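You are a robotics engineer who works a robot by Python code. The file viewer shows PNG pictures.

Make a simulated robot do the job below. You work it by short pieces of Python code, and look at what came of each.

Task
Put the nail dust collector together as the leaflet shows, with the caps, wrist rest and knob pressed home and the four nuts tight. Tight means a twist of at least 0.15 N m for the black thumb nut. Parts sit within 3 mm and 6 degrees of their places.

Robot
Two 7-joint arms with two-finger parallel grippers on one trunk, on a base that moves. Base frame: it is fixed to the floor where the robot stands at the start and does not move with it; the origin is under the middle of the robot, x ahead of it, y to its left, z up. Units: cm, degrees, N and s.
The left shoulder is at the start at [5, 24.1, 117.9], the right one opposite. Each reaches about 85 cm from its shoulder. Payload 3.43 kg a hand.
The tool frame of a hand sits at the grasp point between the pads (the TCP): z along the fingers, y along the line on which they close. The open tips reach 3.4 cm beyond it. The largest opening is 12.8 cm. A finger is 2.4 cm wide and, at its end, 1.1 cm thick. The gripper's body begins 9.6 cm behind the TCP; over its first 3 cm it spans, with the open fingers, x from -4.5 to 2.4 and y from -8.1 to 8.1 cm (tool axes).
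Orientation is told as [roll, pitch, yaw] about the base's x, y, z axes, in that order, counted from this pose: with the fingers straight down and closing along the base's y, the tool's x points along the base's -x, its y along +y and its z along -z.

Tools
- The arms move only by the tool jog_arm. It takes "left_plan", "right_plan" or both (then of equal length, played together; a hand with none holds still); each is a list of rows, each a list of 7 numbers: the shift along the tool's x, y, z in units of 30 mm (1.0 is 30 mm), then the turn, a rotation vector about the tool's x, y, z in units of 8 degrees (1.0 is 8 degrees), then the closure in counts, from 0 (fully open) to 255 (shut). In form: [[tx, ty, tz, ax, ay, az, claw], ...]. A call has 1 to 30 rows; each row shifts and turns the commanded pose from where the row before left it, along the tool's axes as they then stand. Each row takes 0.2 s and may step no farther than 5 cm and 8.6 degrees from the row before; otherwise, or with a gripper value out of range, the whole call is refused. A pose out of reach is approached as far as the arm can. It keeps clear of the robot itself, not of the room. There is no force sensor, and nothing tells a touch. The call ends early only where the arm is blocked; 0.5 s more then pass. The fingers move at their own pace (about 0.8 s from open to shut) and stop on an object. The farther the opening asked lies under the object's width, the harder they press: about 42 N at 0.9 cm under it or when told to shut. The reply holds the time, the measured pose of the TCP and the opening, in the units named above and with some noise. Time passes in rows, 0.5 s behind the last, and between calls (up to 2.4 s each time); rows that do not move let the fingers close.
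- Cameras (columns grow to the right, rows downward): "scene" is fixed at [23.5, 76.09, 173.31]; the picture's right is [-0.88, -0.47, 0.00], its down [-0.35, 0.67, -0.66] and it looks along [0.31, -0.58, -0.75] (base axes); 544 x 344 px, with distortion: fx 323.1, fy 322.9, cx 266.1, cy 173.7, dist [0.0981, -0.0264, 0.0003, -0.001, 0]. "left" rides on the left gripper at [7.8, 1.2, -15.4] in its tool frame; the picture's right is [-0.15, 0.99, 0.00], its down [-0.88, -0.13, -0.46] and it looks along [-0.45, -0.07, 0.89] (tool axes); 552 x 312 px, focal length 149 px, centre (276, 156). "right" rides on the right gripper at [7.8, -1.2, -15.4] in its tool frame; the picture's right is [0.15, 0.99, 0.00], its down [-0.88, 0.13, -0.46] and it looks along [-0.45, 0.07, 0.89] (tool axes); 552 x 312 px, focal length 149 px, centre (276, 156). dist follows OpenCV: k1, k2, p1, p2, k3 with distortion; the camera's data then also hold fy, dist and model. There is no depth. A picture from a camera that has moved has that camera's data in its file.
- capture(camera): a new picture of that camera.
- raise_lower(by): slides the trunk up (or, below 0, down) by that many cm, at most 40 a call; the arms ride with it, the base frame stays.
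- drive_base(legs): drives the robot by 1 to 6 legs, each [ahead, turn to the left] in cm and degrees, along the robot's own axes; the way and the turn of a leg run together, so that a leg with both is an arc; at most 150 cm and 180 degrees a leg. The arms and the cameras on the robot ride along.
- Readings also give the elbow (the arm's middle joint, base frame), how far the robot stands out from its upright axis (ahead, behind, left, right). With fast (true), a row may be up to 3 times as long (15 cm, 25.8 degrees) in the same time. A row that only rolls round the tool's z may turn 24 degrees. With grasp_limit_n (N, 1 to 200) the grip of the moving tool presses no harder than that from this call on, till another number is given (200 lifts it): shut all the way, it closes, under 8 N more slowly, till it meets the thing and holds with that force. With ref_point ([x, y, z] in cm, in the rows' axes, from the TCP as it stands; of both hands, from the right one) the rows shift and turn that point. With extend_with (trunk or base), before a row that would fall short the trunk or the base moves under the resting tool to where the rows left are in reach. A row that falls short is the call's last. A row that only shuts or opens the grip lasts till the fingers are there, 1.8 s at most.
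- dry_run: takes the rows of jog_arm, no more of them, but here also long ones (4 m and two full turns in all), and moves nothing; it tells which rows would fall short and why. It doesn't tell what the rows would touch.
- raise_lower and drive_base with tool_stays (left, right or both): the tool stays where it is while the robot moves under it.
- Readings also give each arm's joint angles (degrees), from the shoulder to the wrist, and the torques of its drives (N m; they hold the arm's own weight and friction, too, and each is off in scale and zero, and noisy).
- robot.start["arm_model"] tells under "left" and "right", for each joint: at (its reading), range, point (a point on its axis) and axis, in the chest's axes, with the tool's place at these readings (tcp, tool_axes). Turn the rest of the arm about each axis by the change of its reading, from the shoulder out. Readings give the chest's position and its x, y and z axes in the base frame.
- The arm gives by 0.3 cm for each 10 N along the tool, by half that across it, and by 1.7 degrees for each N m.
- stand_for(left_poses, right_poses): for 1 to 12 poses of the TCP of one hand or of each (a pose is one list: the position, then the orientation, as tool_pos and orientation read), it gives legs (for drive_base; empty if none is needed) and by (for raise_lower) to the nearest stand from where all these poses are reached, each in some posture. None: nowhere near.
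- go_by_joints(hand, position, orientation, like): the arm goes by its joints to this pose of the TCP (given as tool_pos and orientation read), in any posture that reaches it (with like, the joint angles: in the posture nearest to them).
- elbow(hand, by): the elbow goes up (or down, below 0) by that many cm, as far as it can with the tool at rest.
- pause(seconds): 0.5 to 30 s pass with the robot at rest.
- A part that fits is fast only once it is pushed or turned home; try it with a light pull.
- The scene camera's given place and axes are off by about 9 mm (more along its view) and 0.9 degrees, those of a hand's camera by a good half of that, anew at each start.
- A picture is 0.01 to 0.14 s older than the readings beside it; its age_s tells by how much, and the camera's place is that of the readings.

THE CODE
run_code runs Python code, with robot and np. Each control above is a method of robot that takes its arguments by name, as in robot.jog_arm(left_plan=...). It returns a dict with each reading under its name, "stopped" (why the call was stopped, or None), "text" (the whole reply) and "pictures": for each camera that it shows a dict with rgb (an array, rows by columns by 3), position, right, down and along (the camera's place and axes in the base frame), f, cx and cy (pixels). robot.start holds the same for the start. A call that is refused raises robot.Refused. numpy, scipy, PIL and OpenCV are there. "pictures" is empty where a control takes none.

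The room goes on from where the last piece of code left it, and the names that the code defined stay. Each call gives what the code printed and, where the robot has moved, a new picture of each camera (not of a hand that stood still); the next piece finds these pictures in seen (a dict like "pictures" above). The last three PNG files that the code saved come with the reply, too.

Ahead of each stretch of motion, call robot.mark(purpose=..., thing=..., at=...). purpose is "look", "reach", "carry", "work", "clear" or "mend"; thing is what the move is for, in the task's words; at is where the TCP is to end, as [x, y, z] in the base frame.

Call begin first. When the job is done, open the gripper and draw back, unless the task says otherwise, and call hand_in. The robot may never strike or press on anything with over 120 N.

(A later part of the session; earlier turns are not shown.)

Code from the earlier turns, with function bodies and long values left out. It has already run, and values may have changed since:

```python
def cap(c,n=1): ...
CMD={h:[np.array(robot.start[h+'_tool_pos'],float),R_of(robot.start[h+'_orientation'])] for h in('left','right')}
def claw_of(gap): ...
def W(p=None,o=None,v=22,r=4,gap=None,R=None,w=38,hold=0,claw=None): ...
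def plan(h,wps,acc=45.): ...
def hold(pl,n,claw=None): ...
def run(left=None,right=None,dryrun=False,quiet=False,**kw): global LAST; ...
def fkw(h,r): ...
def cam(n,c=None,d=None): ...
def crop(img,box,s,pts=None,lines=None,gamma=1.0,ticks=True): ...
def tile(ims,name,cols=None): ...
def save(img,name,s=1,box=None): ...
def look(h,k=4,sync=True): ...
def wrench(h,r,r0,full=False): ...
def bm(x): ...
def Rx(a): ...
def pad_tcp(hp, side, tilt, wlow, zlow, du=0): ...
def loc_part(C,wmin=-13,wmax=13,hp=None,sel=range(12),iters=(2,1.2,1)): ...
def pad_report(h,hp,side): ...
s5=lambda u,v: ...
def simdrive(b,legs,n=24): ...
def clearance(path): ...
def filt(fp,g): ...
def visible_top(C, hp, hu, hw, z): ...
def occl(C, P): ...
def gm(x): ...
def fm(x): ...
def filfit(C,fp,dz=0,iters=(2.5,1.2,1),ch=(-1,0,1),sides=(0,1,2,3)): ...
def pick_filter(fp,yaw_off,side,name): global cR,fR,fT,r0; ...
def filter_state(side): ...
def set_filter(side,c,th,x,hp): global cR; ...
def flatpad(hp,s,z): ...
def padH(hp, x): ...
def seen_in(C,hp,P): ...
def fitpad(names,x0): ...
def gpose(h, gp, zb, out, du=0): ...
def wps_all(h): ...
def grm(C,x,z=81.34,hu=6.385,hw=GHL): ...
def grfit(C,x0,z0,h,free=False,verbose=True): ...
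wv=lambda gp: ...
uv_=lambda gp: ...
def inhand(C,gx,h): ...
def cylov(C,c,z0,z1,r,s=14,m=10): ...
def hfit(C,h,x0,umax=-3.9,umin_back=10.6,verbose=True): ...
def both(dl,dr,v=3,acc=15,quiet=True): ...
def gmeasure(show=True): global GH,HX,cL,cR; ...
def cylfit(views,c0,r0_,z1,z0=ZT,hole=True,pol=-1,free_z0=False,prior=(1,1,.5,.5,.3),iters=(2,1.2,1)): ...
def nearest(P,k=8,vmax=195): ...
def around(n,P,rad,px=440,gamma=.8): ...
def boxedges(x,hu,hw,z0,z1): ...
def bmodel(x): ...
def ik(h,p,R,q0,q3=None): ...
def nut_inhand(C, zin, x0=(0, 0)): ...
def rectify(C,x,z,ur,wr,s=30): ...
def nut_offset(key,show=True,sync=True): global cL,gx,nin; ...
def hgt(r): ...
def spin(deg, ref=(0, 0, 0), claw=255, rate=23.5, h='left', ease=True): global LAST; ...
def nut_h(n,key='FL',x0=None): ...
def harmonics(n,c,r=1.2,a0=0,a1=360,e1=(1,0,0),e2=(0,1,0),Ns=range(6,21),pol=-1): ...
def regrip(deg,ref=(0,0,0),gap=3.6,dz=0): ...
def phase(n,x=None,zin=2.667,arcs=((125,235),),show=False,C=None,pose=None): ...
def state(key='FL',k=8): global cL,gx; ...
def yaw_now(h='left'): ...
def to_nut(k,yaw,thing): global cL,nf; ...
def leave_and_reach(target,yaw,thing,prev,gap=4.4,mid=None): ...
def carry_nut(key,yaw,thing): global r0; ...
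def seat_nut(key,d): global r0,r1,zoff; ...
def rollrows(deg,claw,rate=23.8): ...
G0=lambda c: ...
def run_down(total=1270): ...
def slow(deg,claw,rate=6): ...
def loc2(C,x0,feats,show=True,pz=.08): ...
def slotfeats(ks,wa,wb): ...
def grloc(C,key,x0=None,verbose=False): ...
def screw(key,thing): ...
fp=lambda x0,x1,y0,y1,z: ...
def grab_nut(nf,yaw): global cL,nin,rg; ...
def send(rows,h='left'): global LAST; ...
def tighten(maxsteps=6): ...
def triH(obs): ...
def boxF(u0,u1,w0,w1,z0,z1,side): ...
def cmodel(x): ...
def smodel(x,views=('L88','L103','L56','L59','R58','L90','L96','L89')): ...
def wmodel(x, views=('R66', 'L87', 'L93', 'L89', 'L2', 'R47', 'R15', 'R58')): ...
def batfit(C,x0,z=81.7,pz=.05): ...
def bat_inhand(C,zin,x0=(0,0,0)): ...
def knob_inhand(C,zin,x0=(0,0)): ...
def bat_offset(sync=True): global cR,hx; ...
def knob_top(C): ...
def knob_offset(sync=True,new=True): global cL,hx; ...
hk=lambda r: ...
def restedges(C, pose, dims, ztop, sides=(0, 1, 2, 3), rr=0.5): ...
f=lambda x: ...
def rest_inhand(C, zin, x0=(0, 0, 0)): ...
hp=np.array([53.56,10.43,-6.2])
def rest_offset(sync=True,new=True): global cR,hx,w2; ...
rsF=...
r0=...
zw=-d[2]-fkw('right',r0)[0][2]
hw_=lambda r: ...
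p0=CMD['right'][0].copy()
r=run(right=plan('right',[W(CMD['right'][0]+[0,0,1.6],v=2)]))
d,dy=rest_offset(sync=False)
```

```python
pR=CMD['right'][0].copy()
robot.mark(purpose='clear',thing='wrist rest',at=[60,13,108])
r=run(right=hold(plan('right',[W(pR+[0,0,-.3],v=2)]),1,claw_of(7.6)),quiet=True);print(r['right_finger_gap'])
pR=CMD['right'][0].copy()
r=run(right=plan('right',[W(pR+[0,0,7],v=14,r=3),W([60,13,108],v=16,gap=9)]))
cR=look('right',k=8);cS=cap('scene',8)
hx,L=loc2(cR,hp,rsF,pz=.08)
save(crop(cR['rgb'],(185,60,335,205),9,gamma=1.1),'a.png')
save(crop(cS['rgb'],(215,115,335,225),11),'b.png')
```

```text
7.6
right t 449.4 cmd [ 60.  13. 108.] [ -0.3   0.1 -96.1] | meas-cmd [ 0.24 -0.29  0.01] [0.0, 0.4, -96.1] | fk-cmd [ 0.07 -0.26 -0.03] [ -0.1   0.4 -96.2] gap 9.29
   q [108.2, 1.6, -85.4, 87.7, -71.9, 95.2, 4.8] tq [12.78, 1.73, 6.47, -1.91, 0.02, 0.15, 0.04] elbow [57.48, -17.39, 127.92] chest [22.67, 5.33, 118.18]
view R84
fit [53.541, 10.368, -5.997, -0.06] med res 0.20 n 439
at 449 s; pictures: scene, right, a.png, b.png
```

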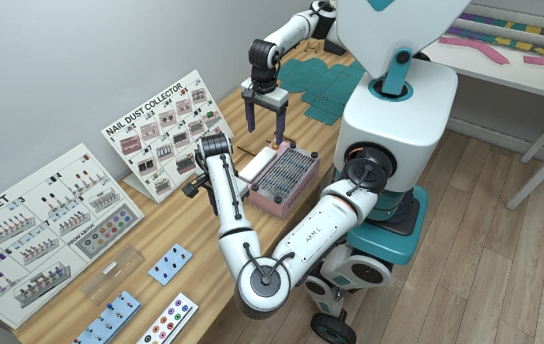

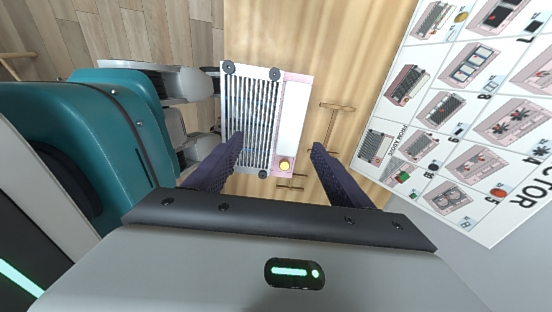

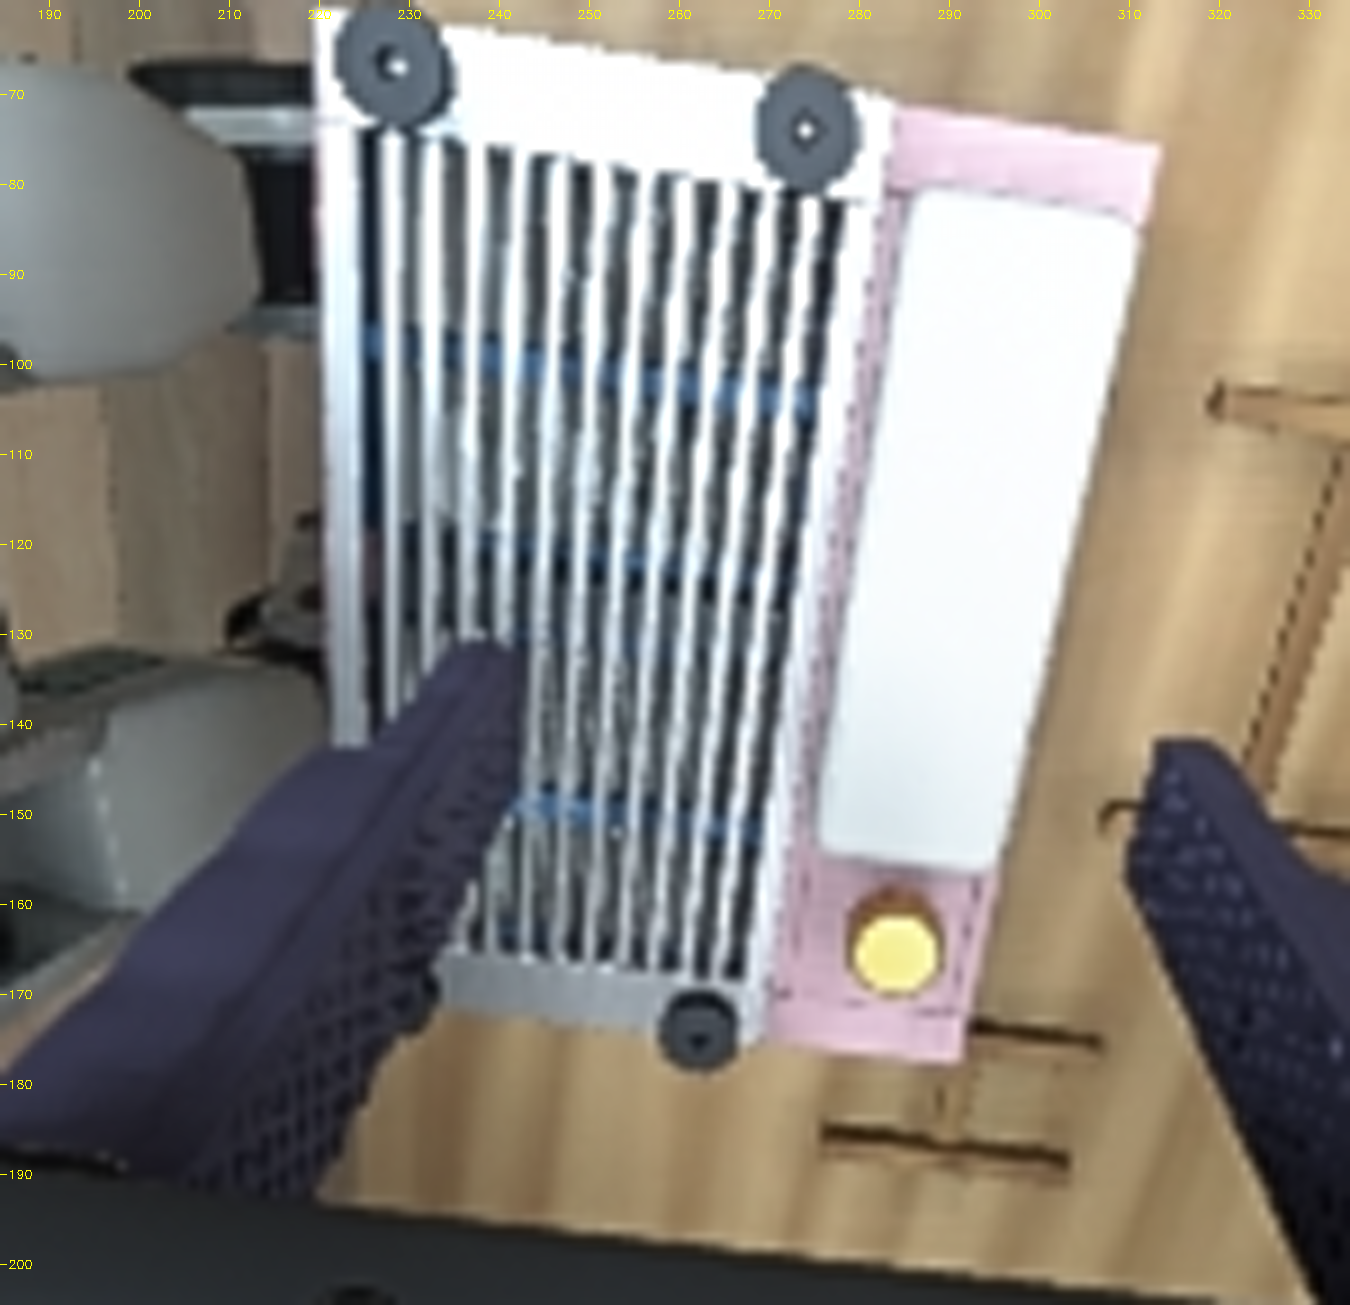

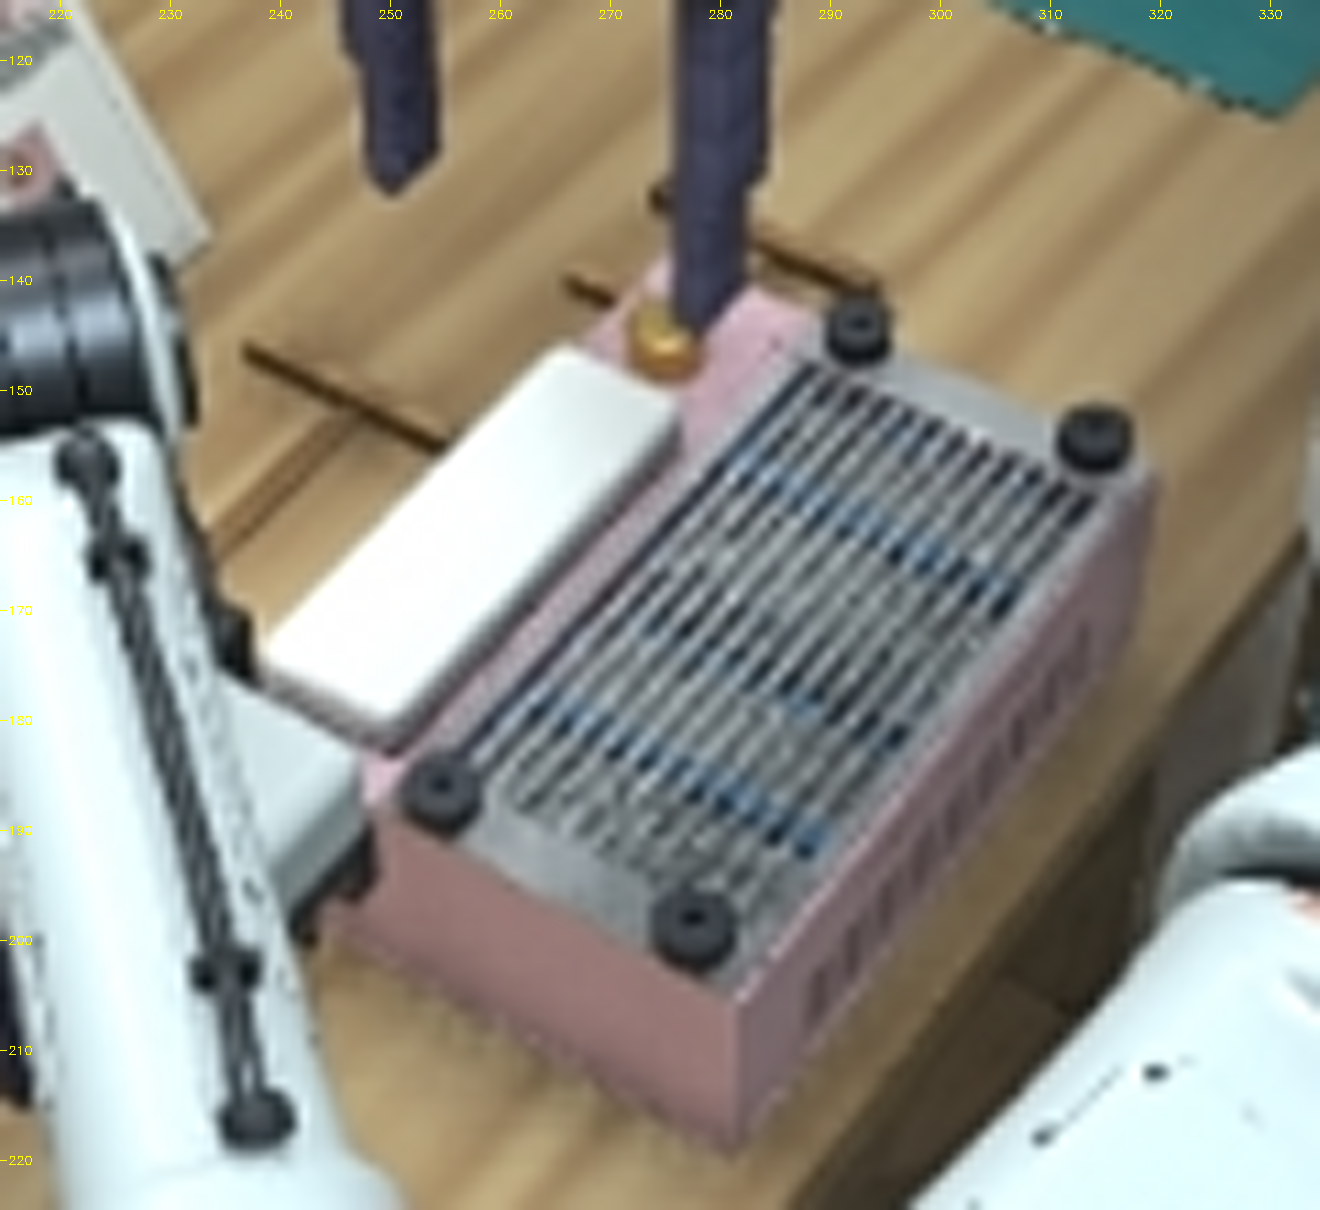

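```python
tile([crop(cam('S0')['rgb'],(0,0,400,344),2),crop(cS['rgb'],(0,0,400,344),2)],'a.png')
tile([crop(cam('L107')['rgb'],(395,0,520,130),6),crop(cR['rgb'],(345,0,552,250),4)],'b.png')
```

```text
at 449 s; pictures: a.png, b.png
```

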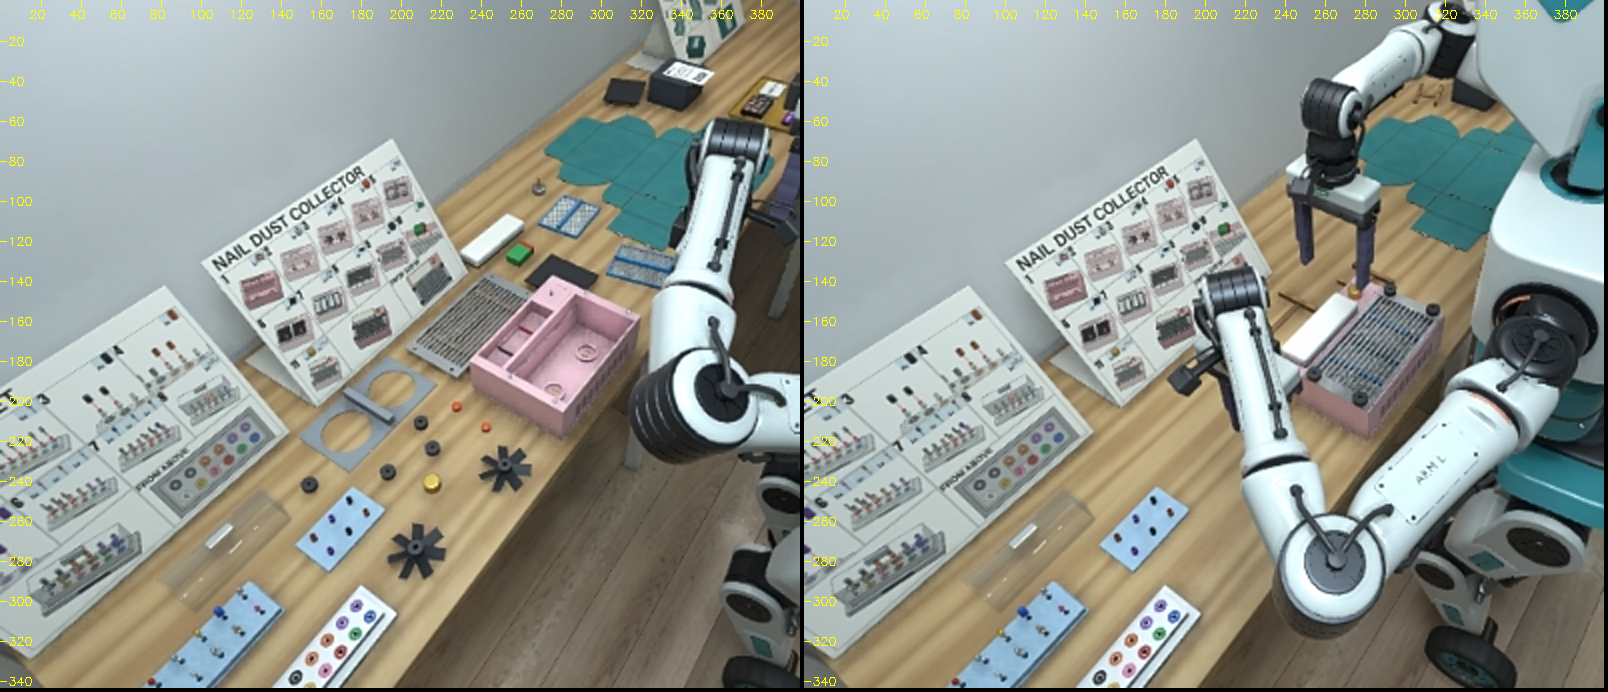

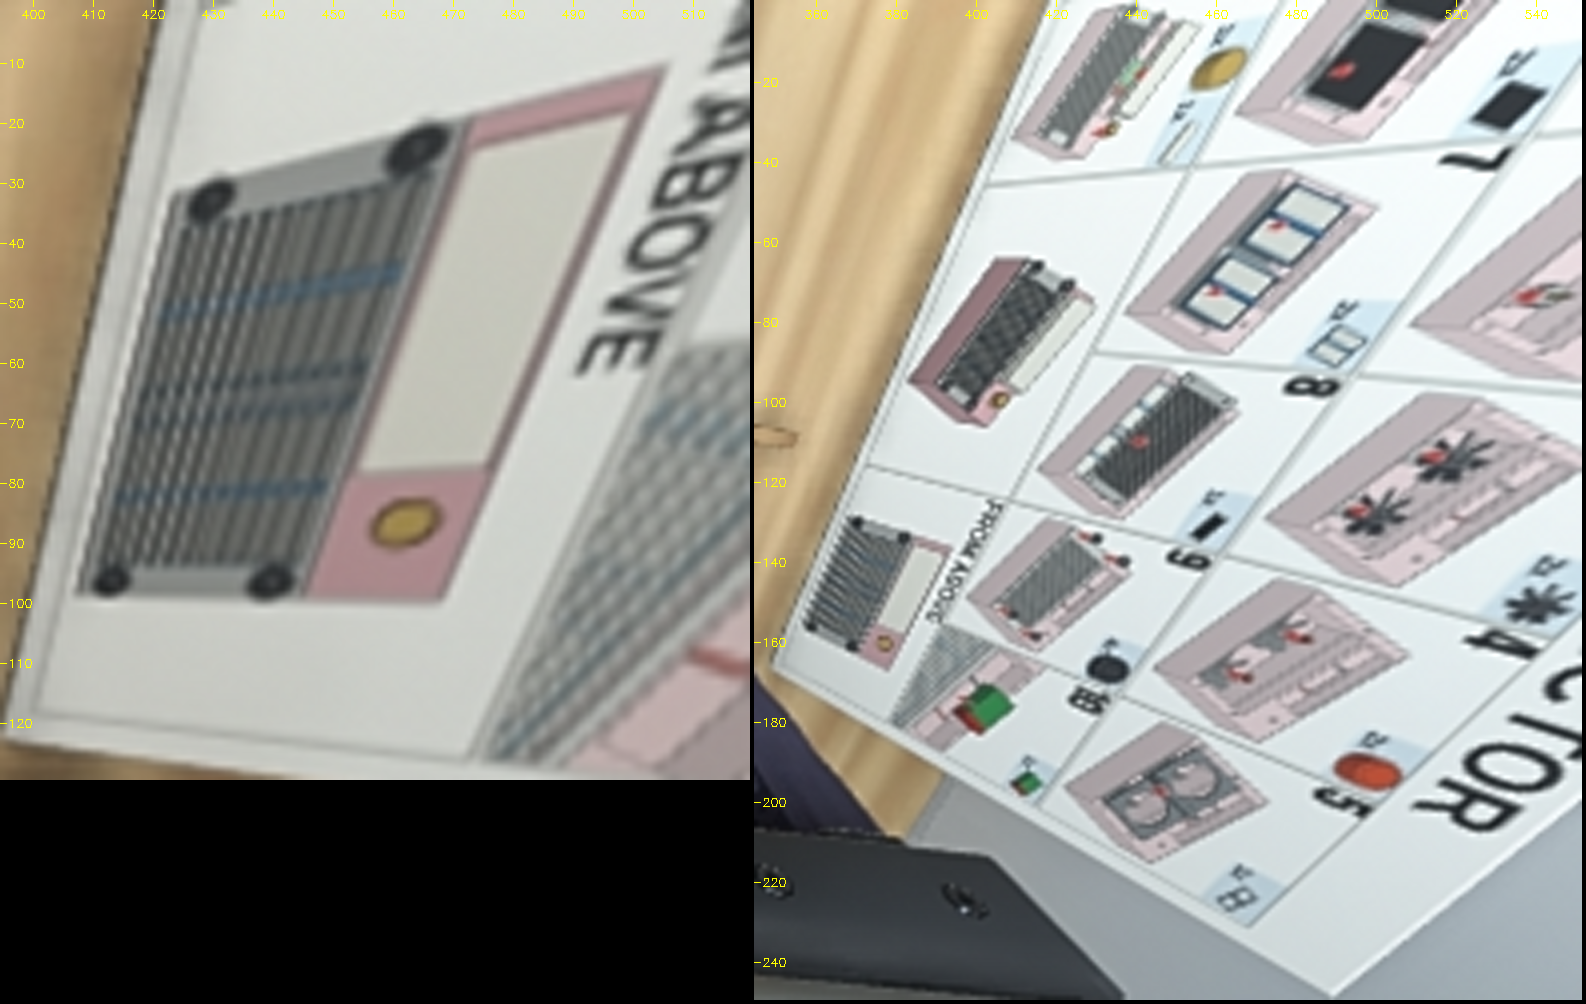

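Request:
hand_in()

```text
Handed in.
```

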